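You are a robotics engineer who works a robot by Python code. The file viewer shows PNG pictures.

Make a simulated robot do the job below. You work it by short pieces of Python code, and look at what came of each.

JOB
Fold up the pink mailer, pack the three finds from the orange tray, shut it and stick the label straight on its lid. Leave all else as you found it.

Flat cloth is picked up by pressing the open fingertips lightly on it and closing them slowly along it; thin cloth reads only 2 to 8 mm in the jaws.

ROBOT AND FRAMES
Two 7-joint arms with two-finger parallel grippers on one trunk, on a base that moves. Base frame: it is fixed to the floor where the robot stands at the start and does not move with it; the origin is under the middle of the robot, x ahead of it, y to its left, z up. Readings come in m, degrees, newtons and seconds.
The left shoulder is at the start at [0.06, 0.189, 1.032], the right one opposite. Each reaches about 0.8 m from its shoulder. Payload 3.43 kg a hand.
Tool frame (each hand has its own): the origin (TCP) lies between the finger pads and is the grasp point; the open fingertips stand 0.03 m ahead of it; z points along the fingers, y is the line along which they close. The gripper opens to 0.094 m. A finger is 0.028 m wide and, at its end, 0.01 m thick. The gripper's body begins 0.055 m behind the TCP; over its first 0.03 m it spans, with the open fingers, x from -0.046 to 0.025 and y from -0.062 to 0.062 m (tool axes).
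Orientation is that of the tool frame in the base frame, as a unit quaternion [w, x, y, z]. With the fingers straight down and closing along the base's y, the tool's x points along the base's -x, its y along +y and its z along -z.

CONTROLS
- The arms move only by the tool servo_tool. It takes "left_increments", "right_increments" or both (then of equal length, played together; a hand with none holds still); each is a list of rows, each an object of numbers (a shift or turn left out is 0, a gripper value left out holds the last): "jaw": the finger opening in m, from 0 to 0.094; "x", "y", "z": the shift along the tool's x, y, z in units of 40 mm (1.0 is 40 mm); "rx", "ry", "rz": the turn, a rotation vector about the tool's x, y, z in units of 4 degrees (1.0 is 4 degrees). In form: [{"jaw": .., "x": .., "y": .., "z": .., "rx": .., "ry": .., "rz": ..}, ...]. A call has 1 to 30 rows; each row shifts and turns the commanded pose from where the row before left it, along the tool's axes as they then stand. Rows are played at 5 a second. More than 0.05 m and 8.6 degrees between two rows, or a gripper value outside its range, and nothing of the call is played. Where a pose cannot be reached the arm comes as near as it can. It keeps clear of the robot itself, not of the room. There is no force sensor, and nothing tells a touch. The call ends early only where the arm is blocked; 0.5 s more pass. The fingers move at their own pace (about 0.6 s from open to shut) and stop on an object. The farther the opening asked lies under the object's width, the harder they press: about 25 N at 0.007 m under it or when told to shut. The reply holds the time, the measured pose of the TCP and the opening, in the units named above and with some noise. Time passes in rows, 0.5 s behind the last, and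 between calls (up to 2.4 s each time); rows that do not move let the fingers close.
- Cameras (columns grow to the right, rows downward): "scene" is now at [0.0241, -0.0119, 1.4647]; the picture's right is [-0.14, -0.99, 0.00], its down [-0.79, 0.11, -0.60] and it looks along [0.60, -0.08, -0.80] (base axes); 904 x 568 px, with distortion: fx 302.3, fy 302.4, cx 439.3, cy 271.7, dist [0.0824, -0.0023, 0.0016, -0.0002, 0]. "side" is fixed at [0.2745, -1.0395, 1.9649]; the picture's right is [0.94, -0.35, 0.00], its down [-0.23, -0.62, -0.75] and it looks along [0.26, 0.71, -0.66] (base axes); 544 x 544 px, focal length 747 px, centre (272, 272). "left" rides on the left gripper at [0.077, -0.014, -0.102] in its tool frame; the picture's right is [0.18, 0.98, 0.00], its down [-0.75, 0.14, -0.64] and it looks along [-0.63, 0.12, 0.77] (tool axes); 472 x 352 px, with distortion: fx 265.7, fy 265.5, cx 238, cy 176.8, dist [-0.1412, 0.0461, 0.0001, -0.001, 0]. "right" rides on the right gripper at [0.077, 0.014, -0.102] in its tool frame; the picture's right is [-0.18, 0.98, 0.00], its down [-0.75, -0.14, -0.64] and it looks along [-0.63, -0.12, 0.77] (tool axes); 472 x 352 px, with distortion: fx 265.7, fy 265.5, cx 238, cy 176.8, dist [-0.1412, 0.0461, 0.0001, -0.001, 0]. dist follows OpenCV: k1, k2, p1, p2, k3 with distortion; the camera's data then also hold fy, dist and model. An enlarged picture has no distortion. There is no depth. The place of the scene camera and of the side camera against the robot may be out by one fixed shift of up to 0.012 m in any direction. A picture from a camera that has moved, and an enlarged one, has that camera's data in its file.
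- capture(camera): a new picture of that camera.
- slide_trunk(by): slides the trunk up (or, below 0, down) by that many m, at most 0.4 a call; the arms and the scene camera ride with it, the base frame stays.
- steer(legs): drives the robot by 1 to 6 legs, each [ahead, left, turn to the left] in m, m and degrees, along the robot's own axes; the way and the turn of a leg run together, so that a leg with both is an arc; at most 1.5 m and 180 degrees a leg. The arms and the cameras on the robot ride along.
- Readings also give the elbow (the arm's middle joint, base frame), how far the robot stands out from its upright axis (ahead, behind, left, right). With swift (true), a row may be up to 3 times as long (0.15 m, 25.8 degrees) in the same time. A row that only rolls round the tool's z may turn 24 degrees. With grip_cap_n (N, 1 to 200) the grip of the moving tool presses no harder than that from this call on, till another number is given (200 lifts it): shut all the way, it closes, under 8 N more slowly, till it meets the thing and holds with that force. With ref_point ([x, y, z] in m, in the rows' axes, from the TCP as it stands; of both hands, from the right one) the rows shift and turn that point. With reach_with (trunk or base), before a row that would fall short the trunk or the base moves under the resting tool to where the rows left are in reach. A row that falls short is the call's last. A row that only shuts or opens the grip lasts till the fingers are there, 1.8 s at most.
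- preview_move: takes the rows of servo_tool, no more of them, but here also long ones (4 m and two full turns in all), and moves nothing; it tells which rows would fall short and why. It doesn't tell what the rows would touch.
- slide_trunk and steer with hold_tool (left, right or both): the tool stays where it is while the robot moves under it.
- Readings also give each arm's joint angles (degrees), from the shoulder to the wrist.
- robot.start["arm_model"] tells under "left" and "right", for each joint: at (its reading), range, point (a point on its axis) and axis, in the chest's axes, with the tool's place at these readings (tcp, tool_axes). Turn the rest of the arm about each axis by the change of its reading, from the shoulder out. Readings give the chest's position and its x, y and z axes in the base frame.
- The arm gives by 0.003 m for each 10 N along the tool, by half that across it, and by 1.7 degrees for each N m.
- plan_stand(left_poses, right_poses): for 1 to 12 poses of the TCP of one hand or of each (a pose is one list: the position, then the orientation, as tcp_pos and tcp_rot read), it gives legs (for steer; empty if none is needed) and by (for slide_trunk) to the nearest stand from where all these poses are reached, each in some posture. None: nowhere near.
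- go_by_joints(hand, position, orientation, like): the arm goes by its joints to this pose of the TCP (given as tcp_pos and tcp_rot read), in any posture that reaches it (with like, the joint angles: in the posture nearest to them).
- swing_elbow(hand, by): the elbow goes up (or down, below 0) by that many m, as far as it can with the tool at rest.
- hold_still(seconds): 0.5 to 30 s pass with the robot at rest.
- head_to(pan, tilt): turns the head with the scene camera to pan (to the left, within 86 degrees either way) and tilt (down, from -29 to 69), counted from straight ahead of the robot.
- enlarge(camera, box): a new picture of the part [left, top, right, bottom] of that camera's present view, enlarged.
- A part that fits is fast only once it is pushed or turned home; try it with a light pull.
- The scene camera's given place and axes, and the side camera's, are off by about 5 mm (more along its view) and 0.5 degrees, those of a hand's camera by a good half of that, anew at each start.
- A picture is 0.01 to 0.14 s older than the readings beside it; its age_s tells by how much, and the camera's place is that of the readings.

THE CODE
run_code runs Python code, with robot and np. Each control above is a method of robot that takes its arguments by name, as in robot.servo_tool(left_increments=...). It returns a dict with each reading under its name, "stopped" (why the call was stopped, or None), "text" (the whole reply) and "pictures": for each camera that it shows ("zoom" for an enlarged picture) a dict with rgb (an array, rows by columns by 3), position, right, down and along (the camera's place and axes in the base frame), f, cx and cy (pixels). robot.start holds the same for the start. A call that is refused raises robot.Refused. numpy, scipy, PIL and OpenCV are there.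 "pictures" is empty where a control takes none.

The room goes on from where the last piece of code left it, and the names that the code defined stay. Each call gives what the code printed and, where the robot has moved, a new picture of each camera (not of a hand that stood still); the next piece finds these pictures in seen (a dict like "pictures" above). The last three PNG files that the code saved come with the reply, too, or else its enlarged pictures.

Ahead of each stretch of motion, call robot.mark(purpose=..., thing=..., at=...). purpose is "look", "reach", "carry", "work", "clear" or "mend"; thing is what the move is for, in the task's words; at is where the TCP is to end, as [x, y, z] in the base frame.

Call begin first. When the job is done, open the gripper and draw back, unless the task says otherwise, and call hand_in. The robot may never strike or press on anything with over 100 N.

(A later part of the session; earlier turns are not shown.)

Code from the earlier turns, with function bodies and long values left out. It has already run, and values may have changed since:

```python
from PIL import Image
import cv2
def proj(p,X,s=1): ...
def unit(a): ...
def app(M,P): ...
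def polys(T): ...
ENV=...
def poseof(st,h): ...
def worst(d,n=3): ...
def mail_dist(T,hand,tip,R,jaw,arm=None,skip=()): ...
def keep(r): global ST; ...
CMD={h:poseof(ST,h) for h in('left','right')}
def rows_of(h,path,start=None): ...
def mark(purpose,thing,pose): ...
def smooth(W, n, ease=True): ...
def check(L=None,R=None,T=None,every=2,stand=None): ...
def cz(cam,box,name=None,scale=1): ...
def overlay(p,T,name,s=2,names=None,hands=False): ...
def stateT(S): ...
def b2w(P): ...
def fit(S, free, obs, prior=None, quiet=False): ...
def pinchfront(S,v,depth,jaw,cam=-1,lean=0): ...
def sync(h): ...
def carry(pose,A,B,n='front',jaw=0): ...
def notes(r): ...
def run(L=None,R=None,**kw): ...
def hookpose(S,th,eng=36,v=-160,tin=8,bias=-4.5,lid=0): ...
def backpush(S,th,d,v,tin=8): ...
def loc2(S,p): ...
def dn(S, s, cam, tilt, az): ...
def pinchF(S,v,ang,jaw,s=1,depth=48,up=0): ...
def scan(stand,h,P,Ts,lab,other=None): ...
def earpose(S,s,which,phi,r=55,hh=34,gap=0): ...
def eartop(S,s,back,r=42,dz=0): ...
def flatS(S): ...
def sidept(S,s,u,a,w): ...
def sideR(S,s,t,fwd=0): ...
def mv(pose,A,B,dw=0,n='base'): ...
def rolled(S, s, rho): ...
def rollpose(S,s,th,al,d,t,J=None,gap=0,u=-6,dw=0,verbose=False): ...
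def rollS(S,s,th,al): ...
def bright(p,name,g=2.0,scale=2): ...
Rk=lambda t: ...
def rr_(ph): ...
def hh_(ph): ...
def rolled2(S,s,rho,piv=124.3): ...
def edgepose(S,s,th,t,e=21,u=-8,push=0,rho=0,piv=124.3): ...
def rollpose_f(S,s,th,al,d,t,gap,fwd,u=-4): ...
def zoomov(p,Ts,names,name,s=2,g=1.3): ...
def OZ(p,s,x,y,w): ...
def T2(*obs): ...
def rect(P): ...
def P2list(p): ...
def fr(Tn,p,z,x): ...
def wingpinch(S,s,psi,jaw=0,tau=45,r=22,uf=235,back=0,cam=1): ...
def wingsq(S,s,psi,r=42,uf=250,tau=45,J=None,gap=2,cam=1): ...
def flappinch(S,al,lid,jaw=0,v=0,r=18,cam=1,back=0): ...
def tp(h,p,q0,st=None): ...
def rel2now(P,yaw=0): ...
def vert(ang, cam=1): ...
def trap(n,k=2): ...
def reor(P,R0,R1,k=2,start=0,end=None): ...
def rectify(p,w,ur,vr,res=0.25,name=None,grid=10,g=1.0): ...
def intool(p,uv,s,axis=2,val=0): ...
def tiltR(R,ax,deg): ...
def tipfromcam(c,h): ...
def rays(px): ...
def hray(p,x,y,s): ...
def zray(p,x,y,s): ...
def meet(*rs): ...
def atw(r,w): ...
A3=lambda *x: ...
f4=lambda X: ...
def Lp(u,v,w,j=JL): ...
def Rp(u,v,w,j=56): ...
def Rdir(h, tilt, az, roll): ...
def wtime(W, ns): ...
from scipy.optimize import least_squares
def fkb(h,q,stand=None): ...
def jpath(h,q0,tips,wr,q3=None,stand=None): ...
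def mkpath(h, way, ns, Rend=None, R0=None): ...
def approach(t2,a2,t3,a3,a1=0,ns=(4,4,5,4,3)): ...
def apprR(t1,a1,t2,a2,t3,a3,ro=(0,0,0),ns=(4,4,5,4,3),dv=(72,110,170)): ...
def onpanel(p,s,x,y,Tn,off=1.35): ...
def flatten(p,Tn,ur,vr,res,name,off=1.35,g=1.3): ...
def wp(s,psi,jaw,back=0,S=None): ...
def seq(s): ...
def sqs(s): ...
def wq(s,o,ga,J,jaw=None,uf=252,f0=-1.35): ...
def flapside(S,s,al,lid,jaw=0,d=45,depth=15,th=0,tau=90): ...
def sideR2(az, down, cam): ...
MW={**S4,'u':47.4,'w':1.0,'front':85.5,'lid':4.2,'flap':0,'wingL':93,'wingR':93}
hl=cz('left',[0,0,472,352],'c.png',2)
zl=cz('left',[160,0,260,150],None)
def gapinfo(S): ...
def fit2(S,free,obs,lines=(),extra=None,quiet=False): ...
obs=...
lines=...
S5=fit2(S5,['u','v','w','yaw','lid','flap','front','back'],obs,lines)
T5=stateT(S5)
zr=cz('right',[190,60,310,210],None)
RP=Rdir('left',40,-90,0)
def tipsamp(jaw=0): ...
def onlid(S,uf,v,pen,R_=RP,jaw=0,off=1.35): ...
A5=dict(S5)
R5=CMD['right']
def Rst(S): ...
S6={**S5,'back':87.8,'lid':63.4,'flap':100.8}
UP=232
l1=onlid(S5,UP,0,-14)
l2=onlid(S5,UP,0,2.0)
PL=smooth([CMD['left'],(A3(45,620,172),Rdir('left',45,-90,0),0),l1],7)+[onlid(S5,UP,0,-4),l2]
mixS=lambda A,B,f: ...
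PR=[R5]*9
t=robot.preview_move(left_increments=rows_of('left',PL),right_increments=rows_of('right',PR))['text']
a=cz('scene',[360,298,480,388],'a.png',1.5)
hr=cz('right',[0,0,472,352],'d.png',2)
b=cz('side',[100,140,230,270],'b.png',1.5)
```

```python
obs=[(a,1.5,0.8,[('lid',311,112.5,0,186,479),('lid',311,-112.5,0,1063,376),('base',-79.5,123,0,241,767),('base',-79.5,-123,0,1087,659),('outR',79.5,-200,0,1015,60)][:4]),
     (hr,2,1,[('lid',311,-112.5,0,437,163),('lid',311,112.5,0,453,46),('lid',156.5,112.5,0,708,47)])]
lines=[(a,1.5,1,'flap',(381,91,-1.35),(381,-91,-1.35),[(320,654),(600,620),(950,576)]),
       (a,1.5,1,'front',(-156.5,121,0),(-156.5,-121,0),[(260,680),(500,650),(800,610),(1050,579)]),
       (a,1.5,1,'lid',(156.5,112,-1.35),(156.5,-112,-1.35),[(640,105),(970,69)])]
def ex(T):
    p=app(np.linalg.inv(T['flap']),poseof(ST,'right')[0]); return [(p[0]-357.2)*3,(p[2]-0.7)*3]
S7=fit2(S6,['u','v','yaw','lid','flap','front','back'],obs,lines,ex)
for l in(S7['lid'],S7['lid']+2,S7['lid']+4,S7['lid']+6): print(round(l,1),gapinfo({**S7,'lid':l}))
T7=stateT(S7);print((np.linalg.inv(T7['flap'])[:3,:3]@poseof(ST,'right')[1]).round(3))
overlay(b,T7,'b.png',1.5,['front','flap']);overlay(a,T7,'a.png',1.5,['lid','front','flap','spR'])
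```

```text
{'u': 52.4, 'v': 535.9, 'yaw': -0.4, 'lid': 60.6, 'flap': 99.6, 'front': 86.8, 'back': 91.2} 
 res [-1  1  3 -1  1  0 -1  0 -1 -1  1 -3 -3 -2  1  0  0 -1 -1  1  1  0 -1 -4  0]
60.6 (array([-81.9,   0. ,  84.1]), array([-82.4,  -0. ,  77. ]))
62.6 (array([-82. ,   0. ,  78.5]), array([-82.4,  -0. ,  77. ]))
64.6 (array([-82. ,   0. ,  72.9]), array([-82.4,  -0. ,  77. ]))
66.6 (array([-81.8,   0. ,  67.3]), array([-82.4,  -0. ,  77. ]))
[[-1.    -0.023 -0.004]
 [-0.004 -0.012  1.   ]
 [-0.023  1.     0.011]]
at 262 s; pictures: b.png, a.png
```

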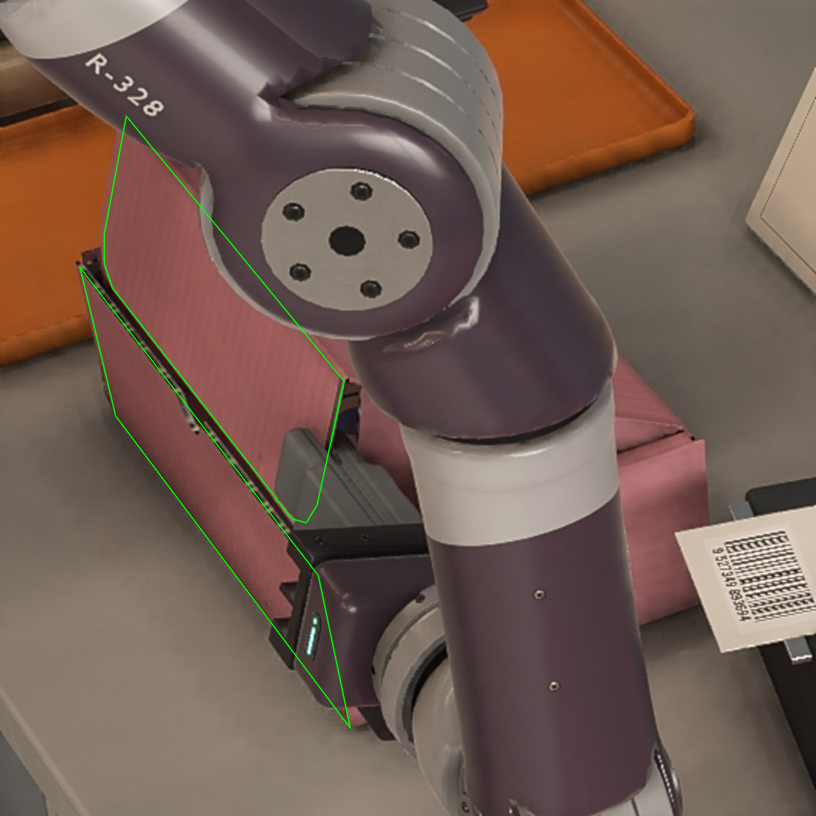

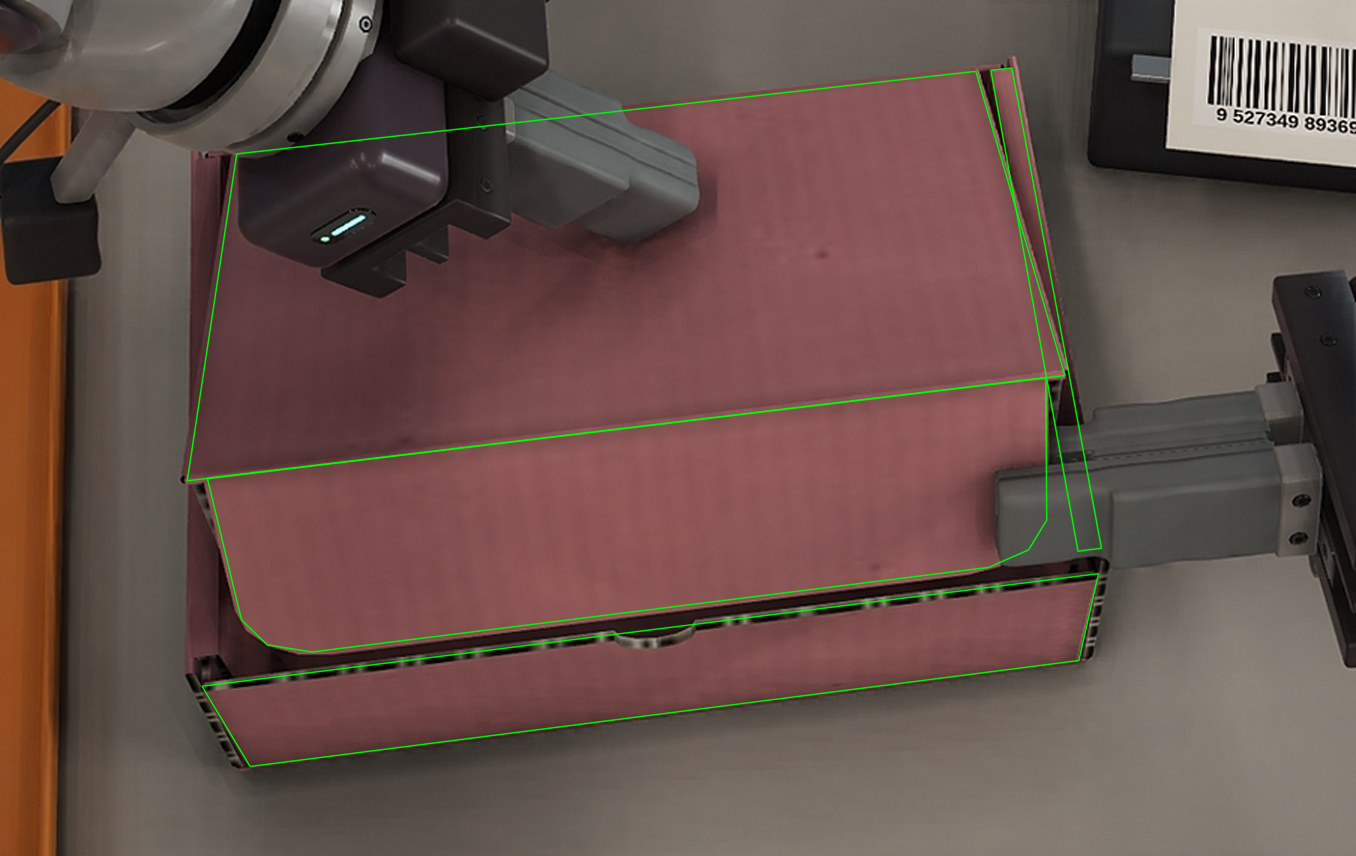

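```python
A7=dict(S7);R7=CMD['right'];L7=CMD['left']
def Rst(S): return mv(R7,A7,S,n='flap')
def Lst(S): return (mv(L7,A7,S,n='lid')[0],L7[1],0)
Rm=poseof(ST,'right')
for al,l in((102,60.2),(102,61.5),(102,62.5),(102,63.3)):
    S_={**S7,'flap':al,'lid':l};pm=mv(Rm,A7,S_,n='flap')
    print(al,l,gapinfo(S_),worst(mail_dist(stateT(S_),'right',*pm,skip=('flap',)),4))
print(app(np.linalg.inv(T7['base']),polys(T7)['spR'])[:,2].max()+1.35)
```

```text
102 60.2 (array([-79.1,   0. ,  84.1]), array([-82.4,  -0. ,  77. ])) wingR/f+:-0 spR/F+:12 inR/F+:12 outR/F+:12
102 61.5 (array([-79.2,  -0. ,  80.6]), array([-82.4,  -0. ,  77. ])) wingR/f+:-0 spR/F+:9 inR/F+:9 outR/F+:9
102 62.5 (array([-79.3,  -0. ,  77.8]), array([-82.4,  -0. ,  77. ])) wingR/f+:-0 spR/F+:6 inR/F+:6 outR/F+:6
102 63.3 (array([-79.3,  -0. ,  75.6]), array([-82.4,  -0. ,  77. ])) wingR/f+:-0 spR/F+:4 inR/F+:5 outR/F+:5
79.34999999999997
at 262 s; pictures: none, as the robot has not moved
```

```python
sts=[{**S7,'flap':al,'lid':l} for al,l in((101.2,60.4),(102,60.8),(102,62),(102,63.2),(102,64.3))]
PL=[Lst(S_) for S_ in sts];PR=[Rst(S_) for S_ in sts]
t=robot.preview_move(left_increments=rows_of('left',PL),right_increments=rows_of('right',PR))['text'];print(t)
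if 'every row' in t:
    mark('work',"tuck the flap in behind the front wall",PR[-1])
    r=run(L=PL,R=PR)
a=cz('scene',[360,298,480,388],'a.png',1.5);hr=cz('right',[120,20,400,240],'d.png',2);b=cz('side',[100,165,190,255],'b.png',1.8)
```

```text
every row is in reach
left tip [ 71.9 523.2 119.1] err [ 1.  -2.1  1.4] rot [ 0.  -0.2 -0.3] jaw 0.1 q [-7.6, 38.0, 40.1, 86.5, -100.5, -40.4, 23.3]
right tip [-19.3 445.4 100.1] err [-2.1 -1.3 -0.6] rot [-0.1  0.8  0.5] jaw 2.1 q [27.0, 65.2, 63.1, 48.2, -115.7, -91.5, -165.5]
t 263.0 stand [-350.2  533.3  427.8   -0. ] stopped None
at 263 s; pictures: scene, right, left, side, a.png, d.png, b.png
```

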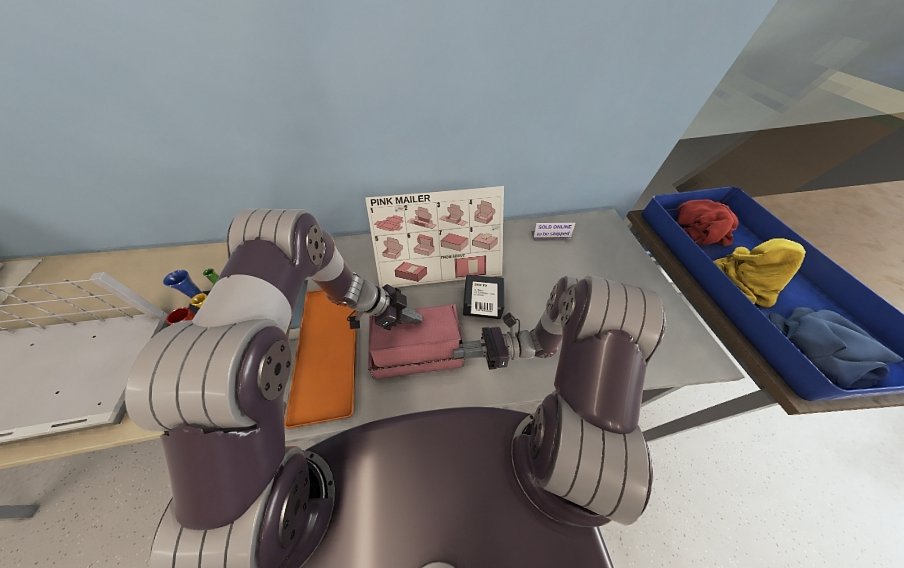

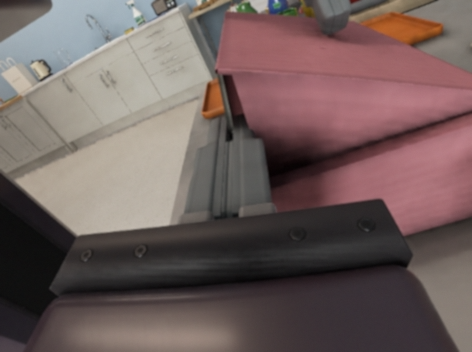

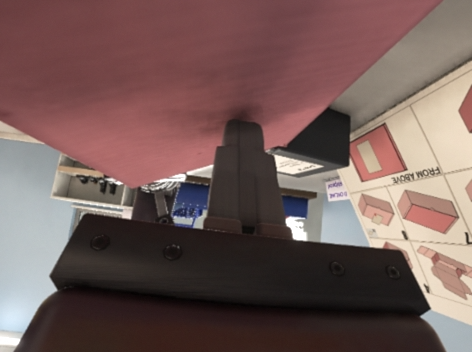

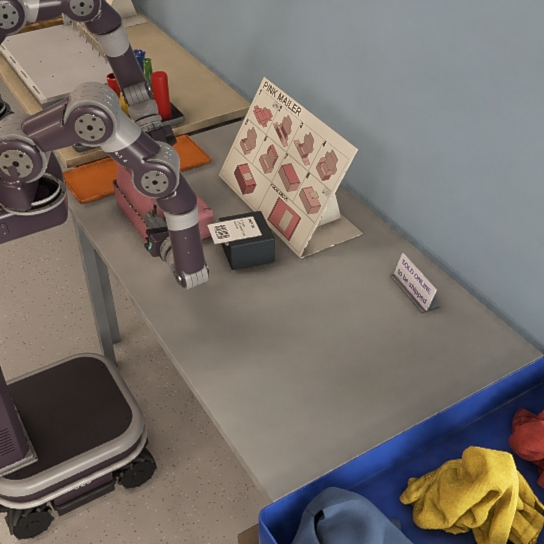

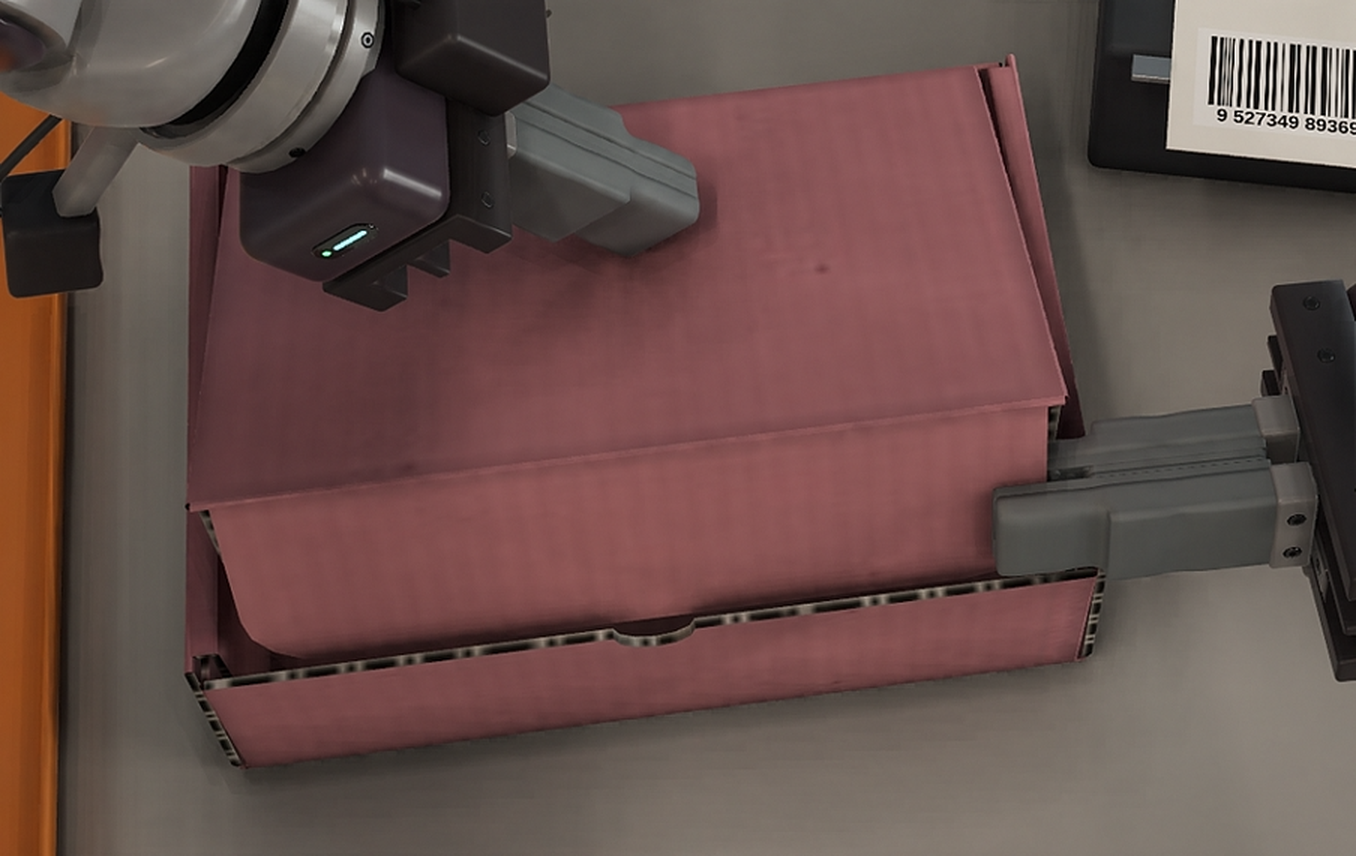

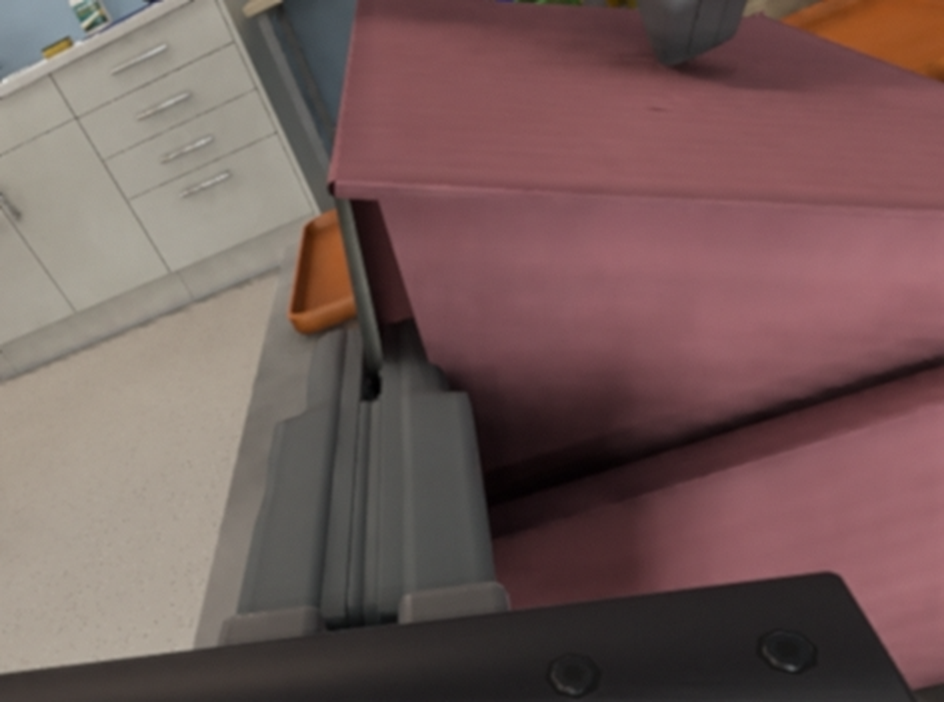

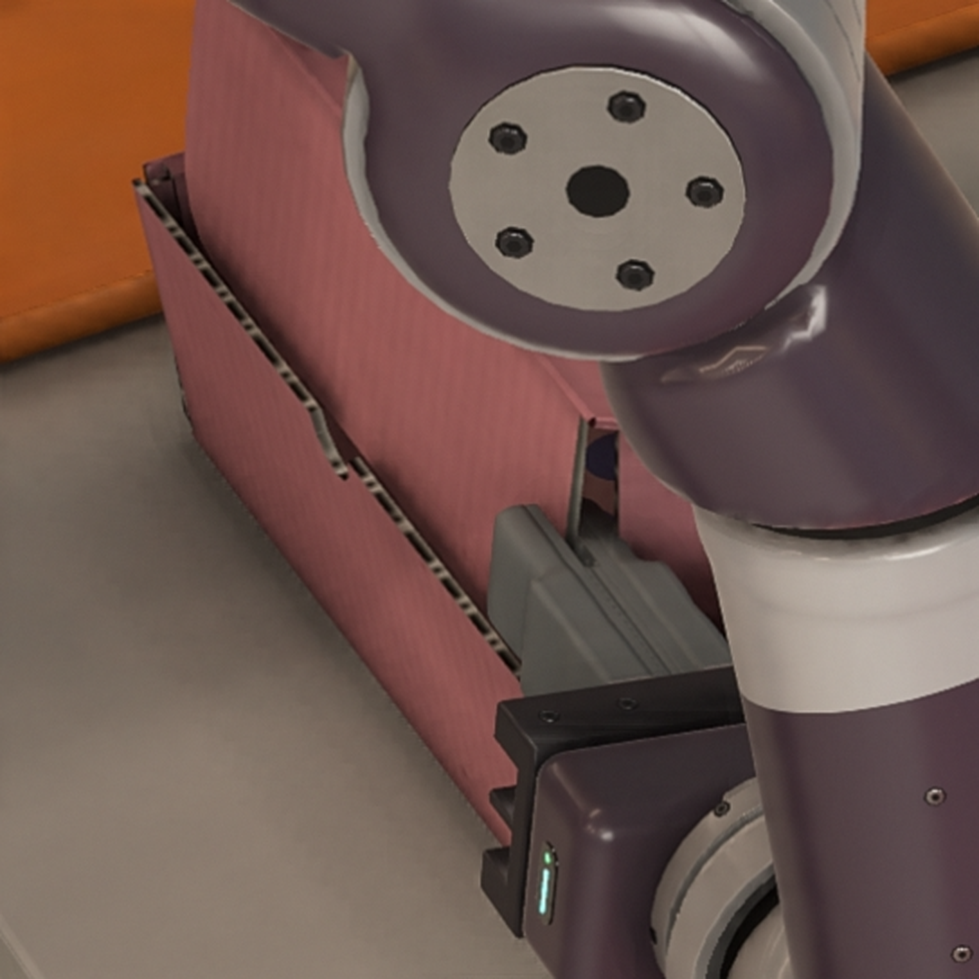

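```python
def Rrel(al,l,dn,dz,j):
    p=Rst({**S7,'flap':al,'lid':l});n=stateT({**S7,'flap':al,'lid':l})['flap'][:3,2]
    return (p[0]-n*dn-p[1][:,2]*dz,p[1],j)
PR=[Rrel(100,64.9,0,0,0),Rrel(98.5,65.2,0.5,0,0),Rrel(98.5,65.2,2,0,6.5),Rrel(98.5,65.0,2,6,6.5),Rrel(98.5,64.8,2,22,6.5),Rrel(98.5,64.5,2,42,8)]
PL=[Lst({**S7,'lid':l}) for l in(65,65.6,66,66,66,66)]
t=robot.preview_move(left_increments=rows_of('left',PL),right_increments=rows_of('right',PR))['text'];print(t)
if 'every row' in t:
    mark('clear',"the lid's front flap",PR[-1])
    r=run(L=PL,R=PR)
a=cz('scene',[360,298,480,388],'a.png',1.5);hr=cz('right',[120,20,400,240],'d.png',2)
```

```text
every row is in reach
left tip [ 71.5 524.5 117.9] err [ 1.7 -0.8  2. ] rot [-0.2 -0.3 -0.1] jaw 0.1 q [-7.6, 37.9, 40.5, 86.6, -100.0, -40.4, 22.7]
right tip [-23.2 402.6 102.9] err [-0.1 -2.1  1.7] rot [0.  0.1 0.2] jaw 8.2 q [34.1, 66.5, 60.3, 47.0, -122.3, -93.4, -160.8]
t 265.3 stand [-350.1  533.7  427.8   -0. ] stopped None
at 265 s; pictures: scene, right, side, a.png, d.png
```

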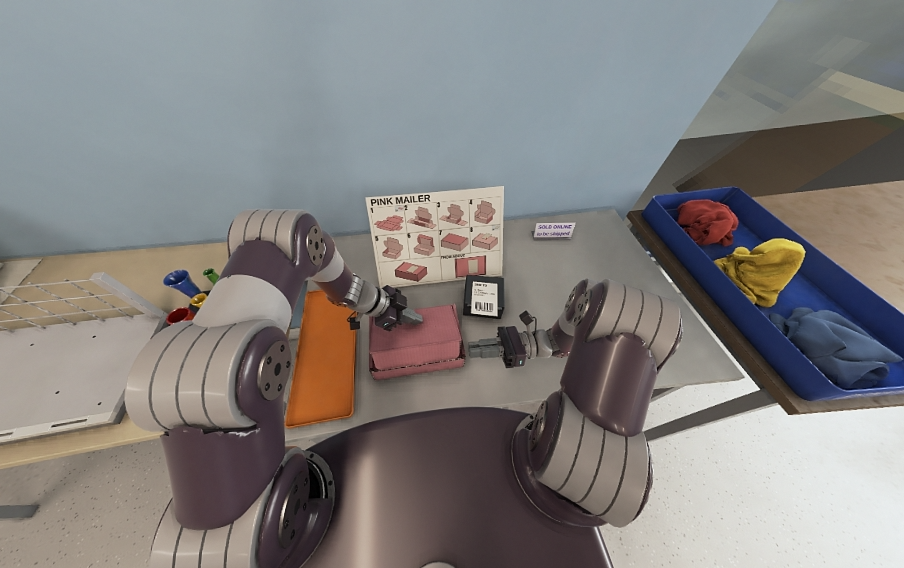

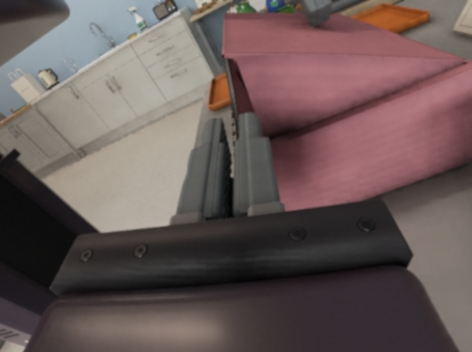

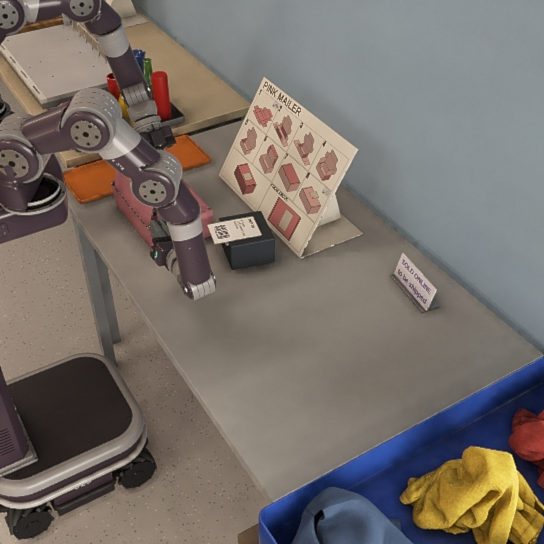

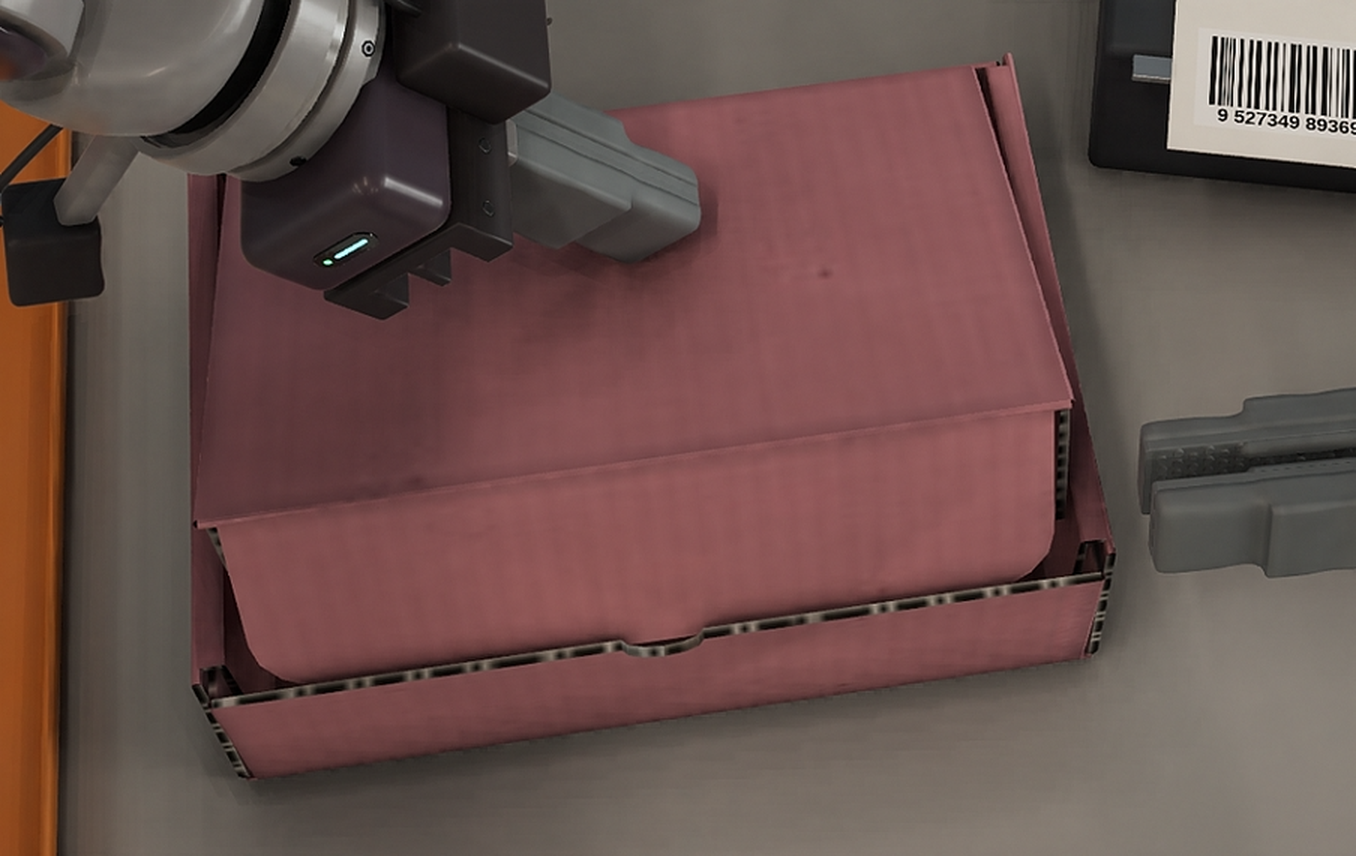

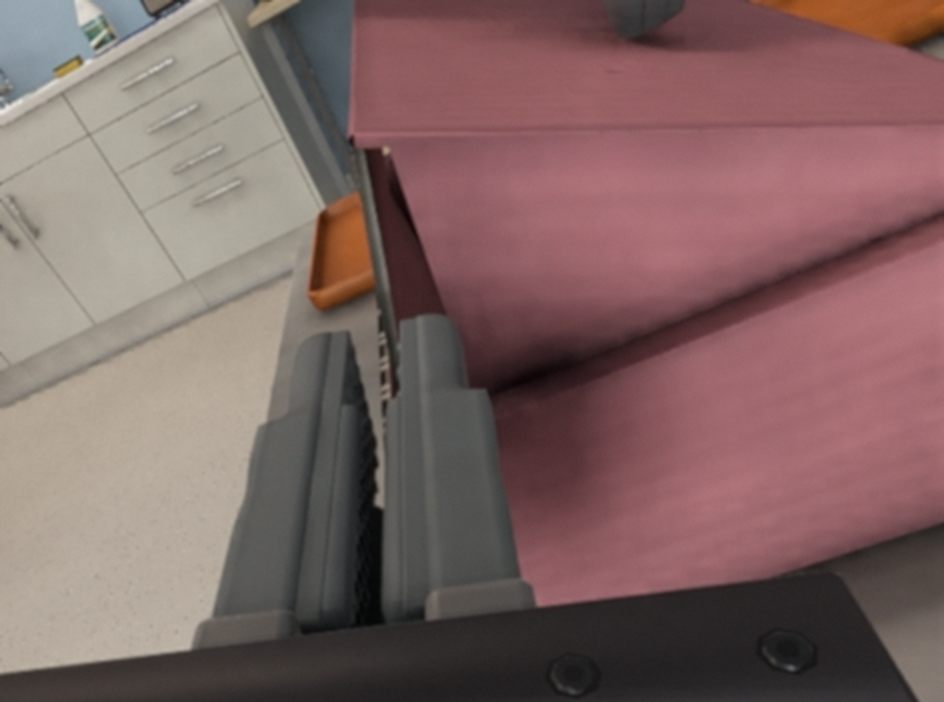

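```python
zLab=cz('scene',[458,272,512,324],'a.png',1.6); zLab2=cz('side',[200,205,280,275],'b.png',2)
zA=cz('scene',[390,246,496,292],'c.png',1.6)
```

```text
at 265 s; pictures: a.png, b.png, c.png
```

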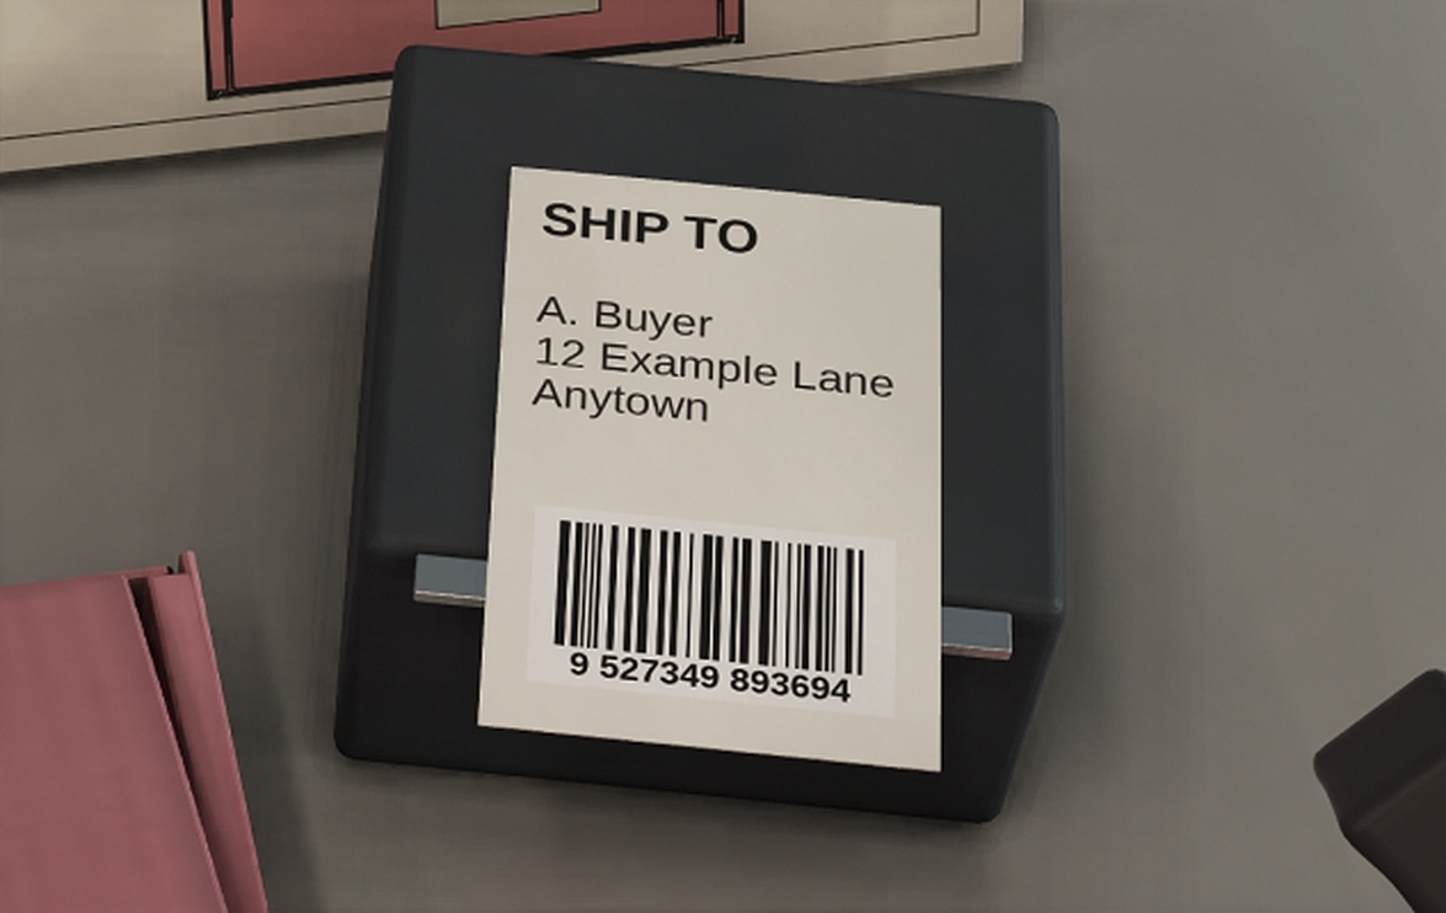

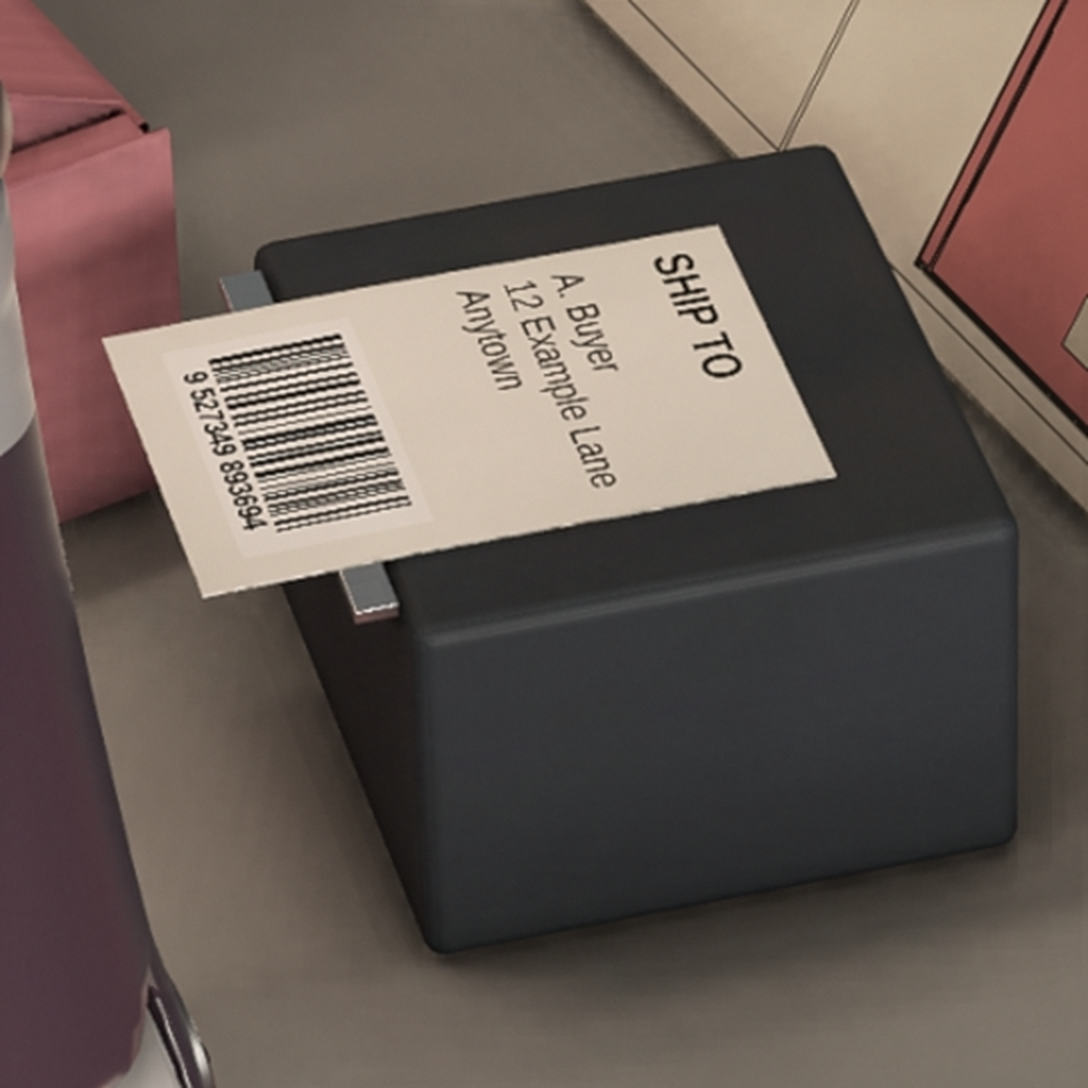

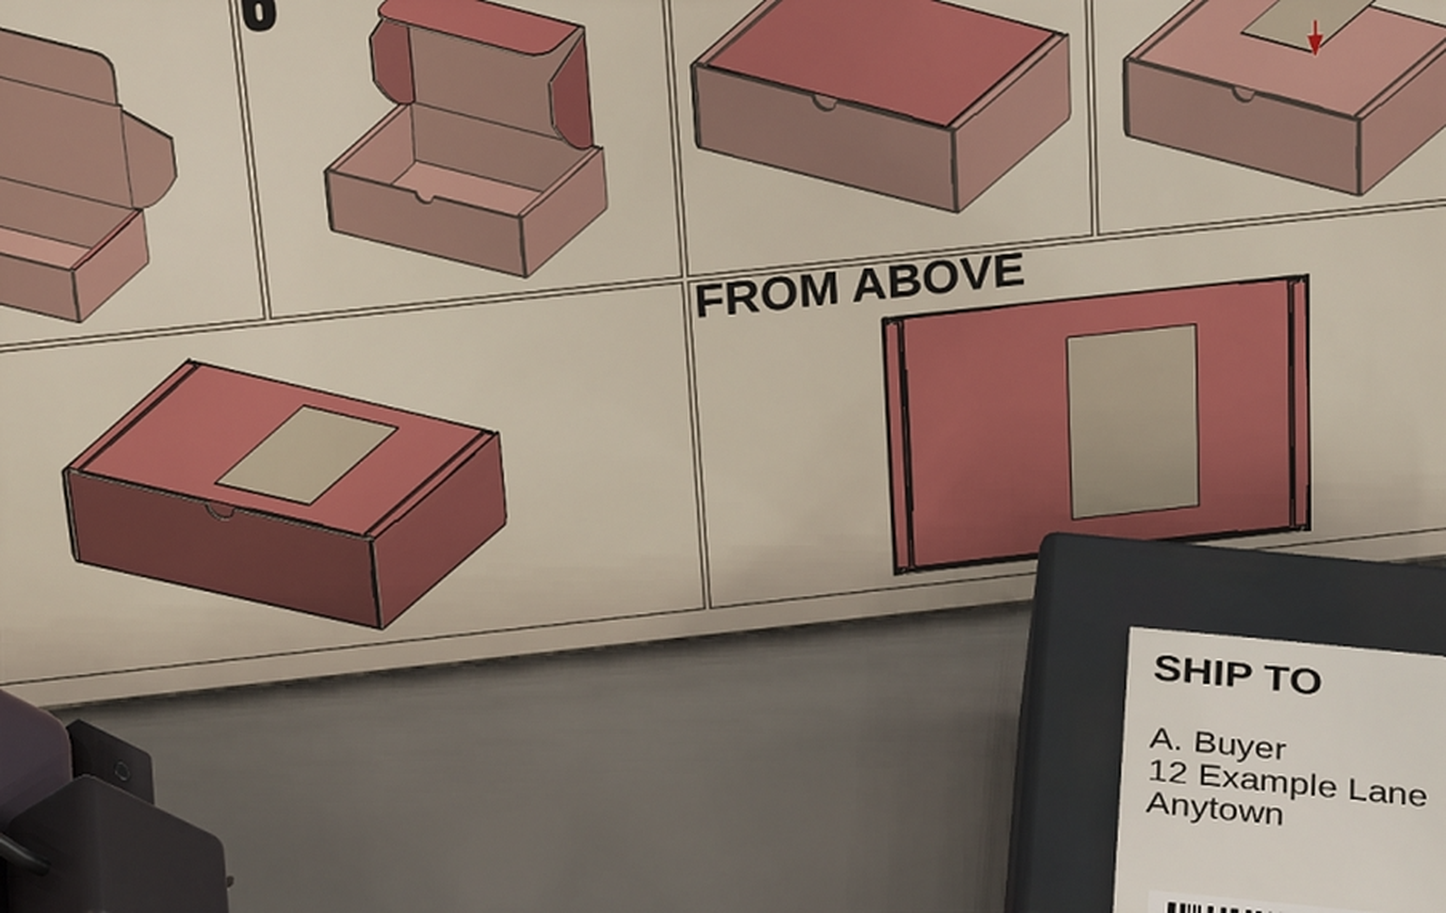

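```python
pr={'FL':((511,166),(718,224)),'FR':((941,206),(837,477)),'NR':((941,772),(203,599)),'NL':((478,725),(102,338)),
    'barR_front':((1011,653),(353,612)),'barR_back':((1012,613),(398,604)),'barL_front':((415,593),(220,279))}
LC={}
for k,(p,q) in pr.items():
    X,e=meet(zray(zLab,*p,1.6),zray(zLab2,*q,2));LC[k]=X;print(k,X,e)
X=np.array([LC[k] for k in('NL','FL','FR','NR')]);print(f4(X))
ax=unit((X[1]-X[0]+X[2]-X[3]));print(np.degrees(np.arctan2(ax[1],ax[0])), 'overhang',(LC['barR_front']-LC['NR'])@ax)
H=cv2.getPerspectiveTransform(np.float32([(883,319),(1309,275),(1310,530),(894,574)]),np.float32([(124.3,80),(-124.3,80),(-124.3,-80),(124.3,-80)]))
Q=cv2.perspectiveTransform(np.float32([[(1067,337),(1197,324),(1199,505),(1072,520)]]),H)[0];print(Q.round(1),Q.mean(0))
```

```text
FL [207.2 342.1  77.1] [0.2, 0.2]
FR [188.5 268.2  76.6] [0.0, 0.0]
NR [ 78.  296.6  76.3] [0.2, 0.2]
NL [ 96.8 370.4  77. ] [0.4, 0.4]
barR_front [ 98.1 279.5  76.6] [0.2, 0.2]
barR_back [105.7 277.3  76.6] [0.2, 0.2]
barL_front [123.4 375.7  76.2] [0.3, 0.3]
[114.0, 76.2, 114.1, 76.2]
-14.395746459413093 overhang 23.72074973485147
[[ 17.7  57.3]
 [-58.4  57. ]
 [-58.1 -56.5]
 [ 17.6 -57.5]] [-20.2872   0.0695]
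at 265 s; pictures: none, as the robot has not moved
```

```python
ENV['label']=((78,297,75),(200,370,78)); ENV['printer']=((105,262,0),(235,385,77)); ENV['printer2']=((160,245,0),(215,300,77))
LW=76.7; AZ=-14.4
la=A3(np.cos(np.radians(AZ)),np.sin(np.radians(AZ)),0); lb=A3(-la[1],la[0],0)
NR=A3(78.0,296.6,LW); RLab=sideR2(90+AZ,0,-1)
def labp(depth,j,dw=0): return (NR+5.5*la+depth*lb+[0,0,dw],RLab,j)
S8={**S7,'u':51.6,'v':534.8,'yaw':0.6}
lids=[69,73.5,78,82.5,86,88.5,89.8]
PL=[onlid({**S8,'lid':l},UP,1,2.5+0.15*i) for i,l in enumerate(lids)]
PL+=[PL[-1],onlid({**S8,'lid':89},UP,1,-2),onlid({**S8,'lid':89},UP,1,-14)]
W=[CMD['right'],(A3(0,330,96),RLab,12),(A3(45,270,82),RLab,18),labp(-28,20)]
PR=reor(smooth(W,12),CMD['right'][1],RLab,k=1,end=11)
Ts=[stateT({**S8,'lid':l,'flap':92}) for l in lids+[89]*5]
IK=check(L=PL,R=PR,T=Ts,every=1)
t=robot.preview_move(left_increments=rows_of('left',PL+[PL[-1]]*3),right_increments=rows_of('right',PR+[labp(18,0)]))['text'];print(t)
```

```text
left maxstep (np.float64(17.0), np.float64(0.0))
right maxstep (np.float64(42.1), np.float64(7.7))
 0 | L [ -7  39  41  86 -99 -40  21] e0 table:102 lid/f-:-0 flap/body:40 | R [  34   66   67   39 -121  -95 -155] e0 table:48 spR/f+:8 outR/f+:8 | hh f-:127
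 1 | L [ -7  40  41  86 -98 -40  20] e0 table:96 lid/f-:-1 wingL/cam:43 | R [  35   65   71   35 -121  -96 -147] e0 table:46 outR/f+:8 spR/f+:8 | hh f-:127
 2 | L [ -7  41  41  86 -97 -40  19] e0 table:90 lid/f-:-1 wingL/cam:45 | R [  36   65   72   33 -120  -97 -139] e0 table:45 spR/f+:10 outR/f+:10 | hh f-:128
 3 | L [ -7  42  41  85 -97 -40  18] e0 table:84 lid/f-:-1 wingL/cam:46 | R [  37   66   72   33 -120  -97 -131] e0 table:41 spR/f+:16 outR/f+:16 | hh f-:133
 4 | L [ -7  43  41  85 -96 -40  18] e0 table:79 lid/f-:-2 outL/cam:43 | R [  39   67   70   33 -121  -97 -123] e0 table:37 spR/f+:27 outR/f+:27 | hh f-:143
 5 | L [ -7  44  41  85 -96 -40  17] e0 table:76 lid/f-:-2 outL/cam:40 | R [  41   69   67   34 -121  -98 -115] e0 table:34 outR/f+:42 spR/f+:42 | hh f-:157
 6 | L [ -8  42  44  87 -92 -40  13] e0 table:74 lid/f+:-2 spL/cam:39 | R [  43   71   63   34 -122  -99 -106] e0 table:32 outR/f+:61 spR/f+:61 | hh f-:171
 7 | L [ -8  42  43  87 -92 -40  13] e0 table:74 lid/f-:-3 spL/cam:39 | R [  45   73   58   35 -123  -99  -97] e0 table:32 outR/f+:81 spR/f+:81 | hh f-:190
 8 | L [ -8  41  43  88 -92 -40  13] e0 table:80 lid/f-:2 spL/cam:44 | R [  47   81   47   32 -123 -102  -85] e0 table:27 outR/f+:117 spR/f+:117 | hh f-:222
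 9 | L [ -8  39  42  90 -93 -40  14] e0 table:92 lid/f+:14 spL/cam:55 | R [  48   88   37   30 -121 -103  -73] e0 table:25 outR/f+:138 spR/f+:138 | hh f-:241
10 | L [ -8  39  42  90 -93 -40  14] e0 table:92 lid/f+:14 spL/cam:55 | R [  46   92   31   31 -119 -103  -67] e0 table:24 outR/f+:140 spR/f-:140 | hh f+:243
11 | L [ -8  39  41  90 -93 -40  14] e0 table:92 lid/f+:14 spL/cam:55 | R [  45   96   25   30 -117 -104  -65] e0 printer:15 outR/f+:140 spR/f-:140 | hh f+:243
every row is in reach
at 265 s; pictures: scene, side
```

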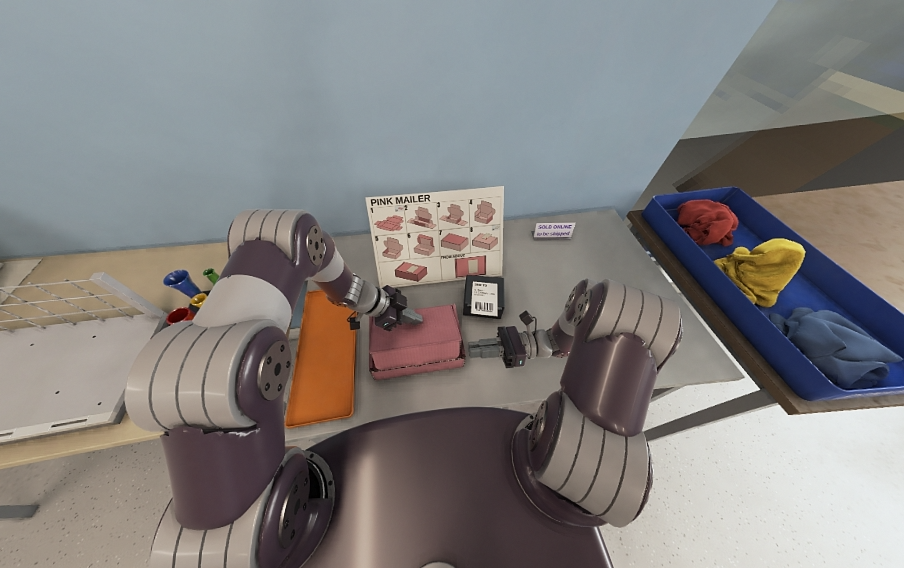

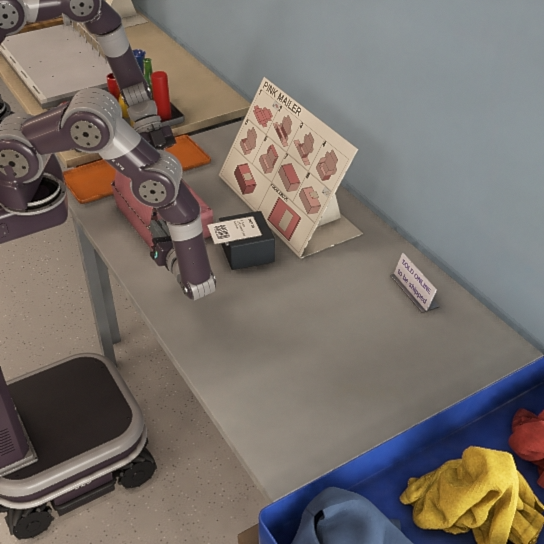

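```python
mark('work',"press the lid shut (right hand heads for the label)",PL[6])
r=run(L=PL,R=PR)
a=cz('scene',[360,280,520,390],'a.png',1.5);hr=cz('right',[60,0,400,250],'d.png',2);b=cz('side',[100,160,230,270],'b.png',1.8)
```

```text
left tip [ 45.9 525.7 100.4] err [ 0.6  0.5 -0.8] rot [ 0.2 -0.2 -0.2] jaw 0.1 q [-7.9, 37.0, 45.1, 87.8, -94.3, -39.7, 15.5]
right tip [ 75.2 266.5  77.1] err [-1.2 -1.6  0.4] rot [ 0.1  0.1 -0.1] jaw 20.2 q [44.8, 95.9, 23.6, 33.2, -117.4, -103.4, -65.8]
t 268.9 stand [-350.7  533.5  427.5   -0. ] stopped None
at 269 s; pictures: scene, right, left, side, a.png, d.png, b.png
```

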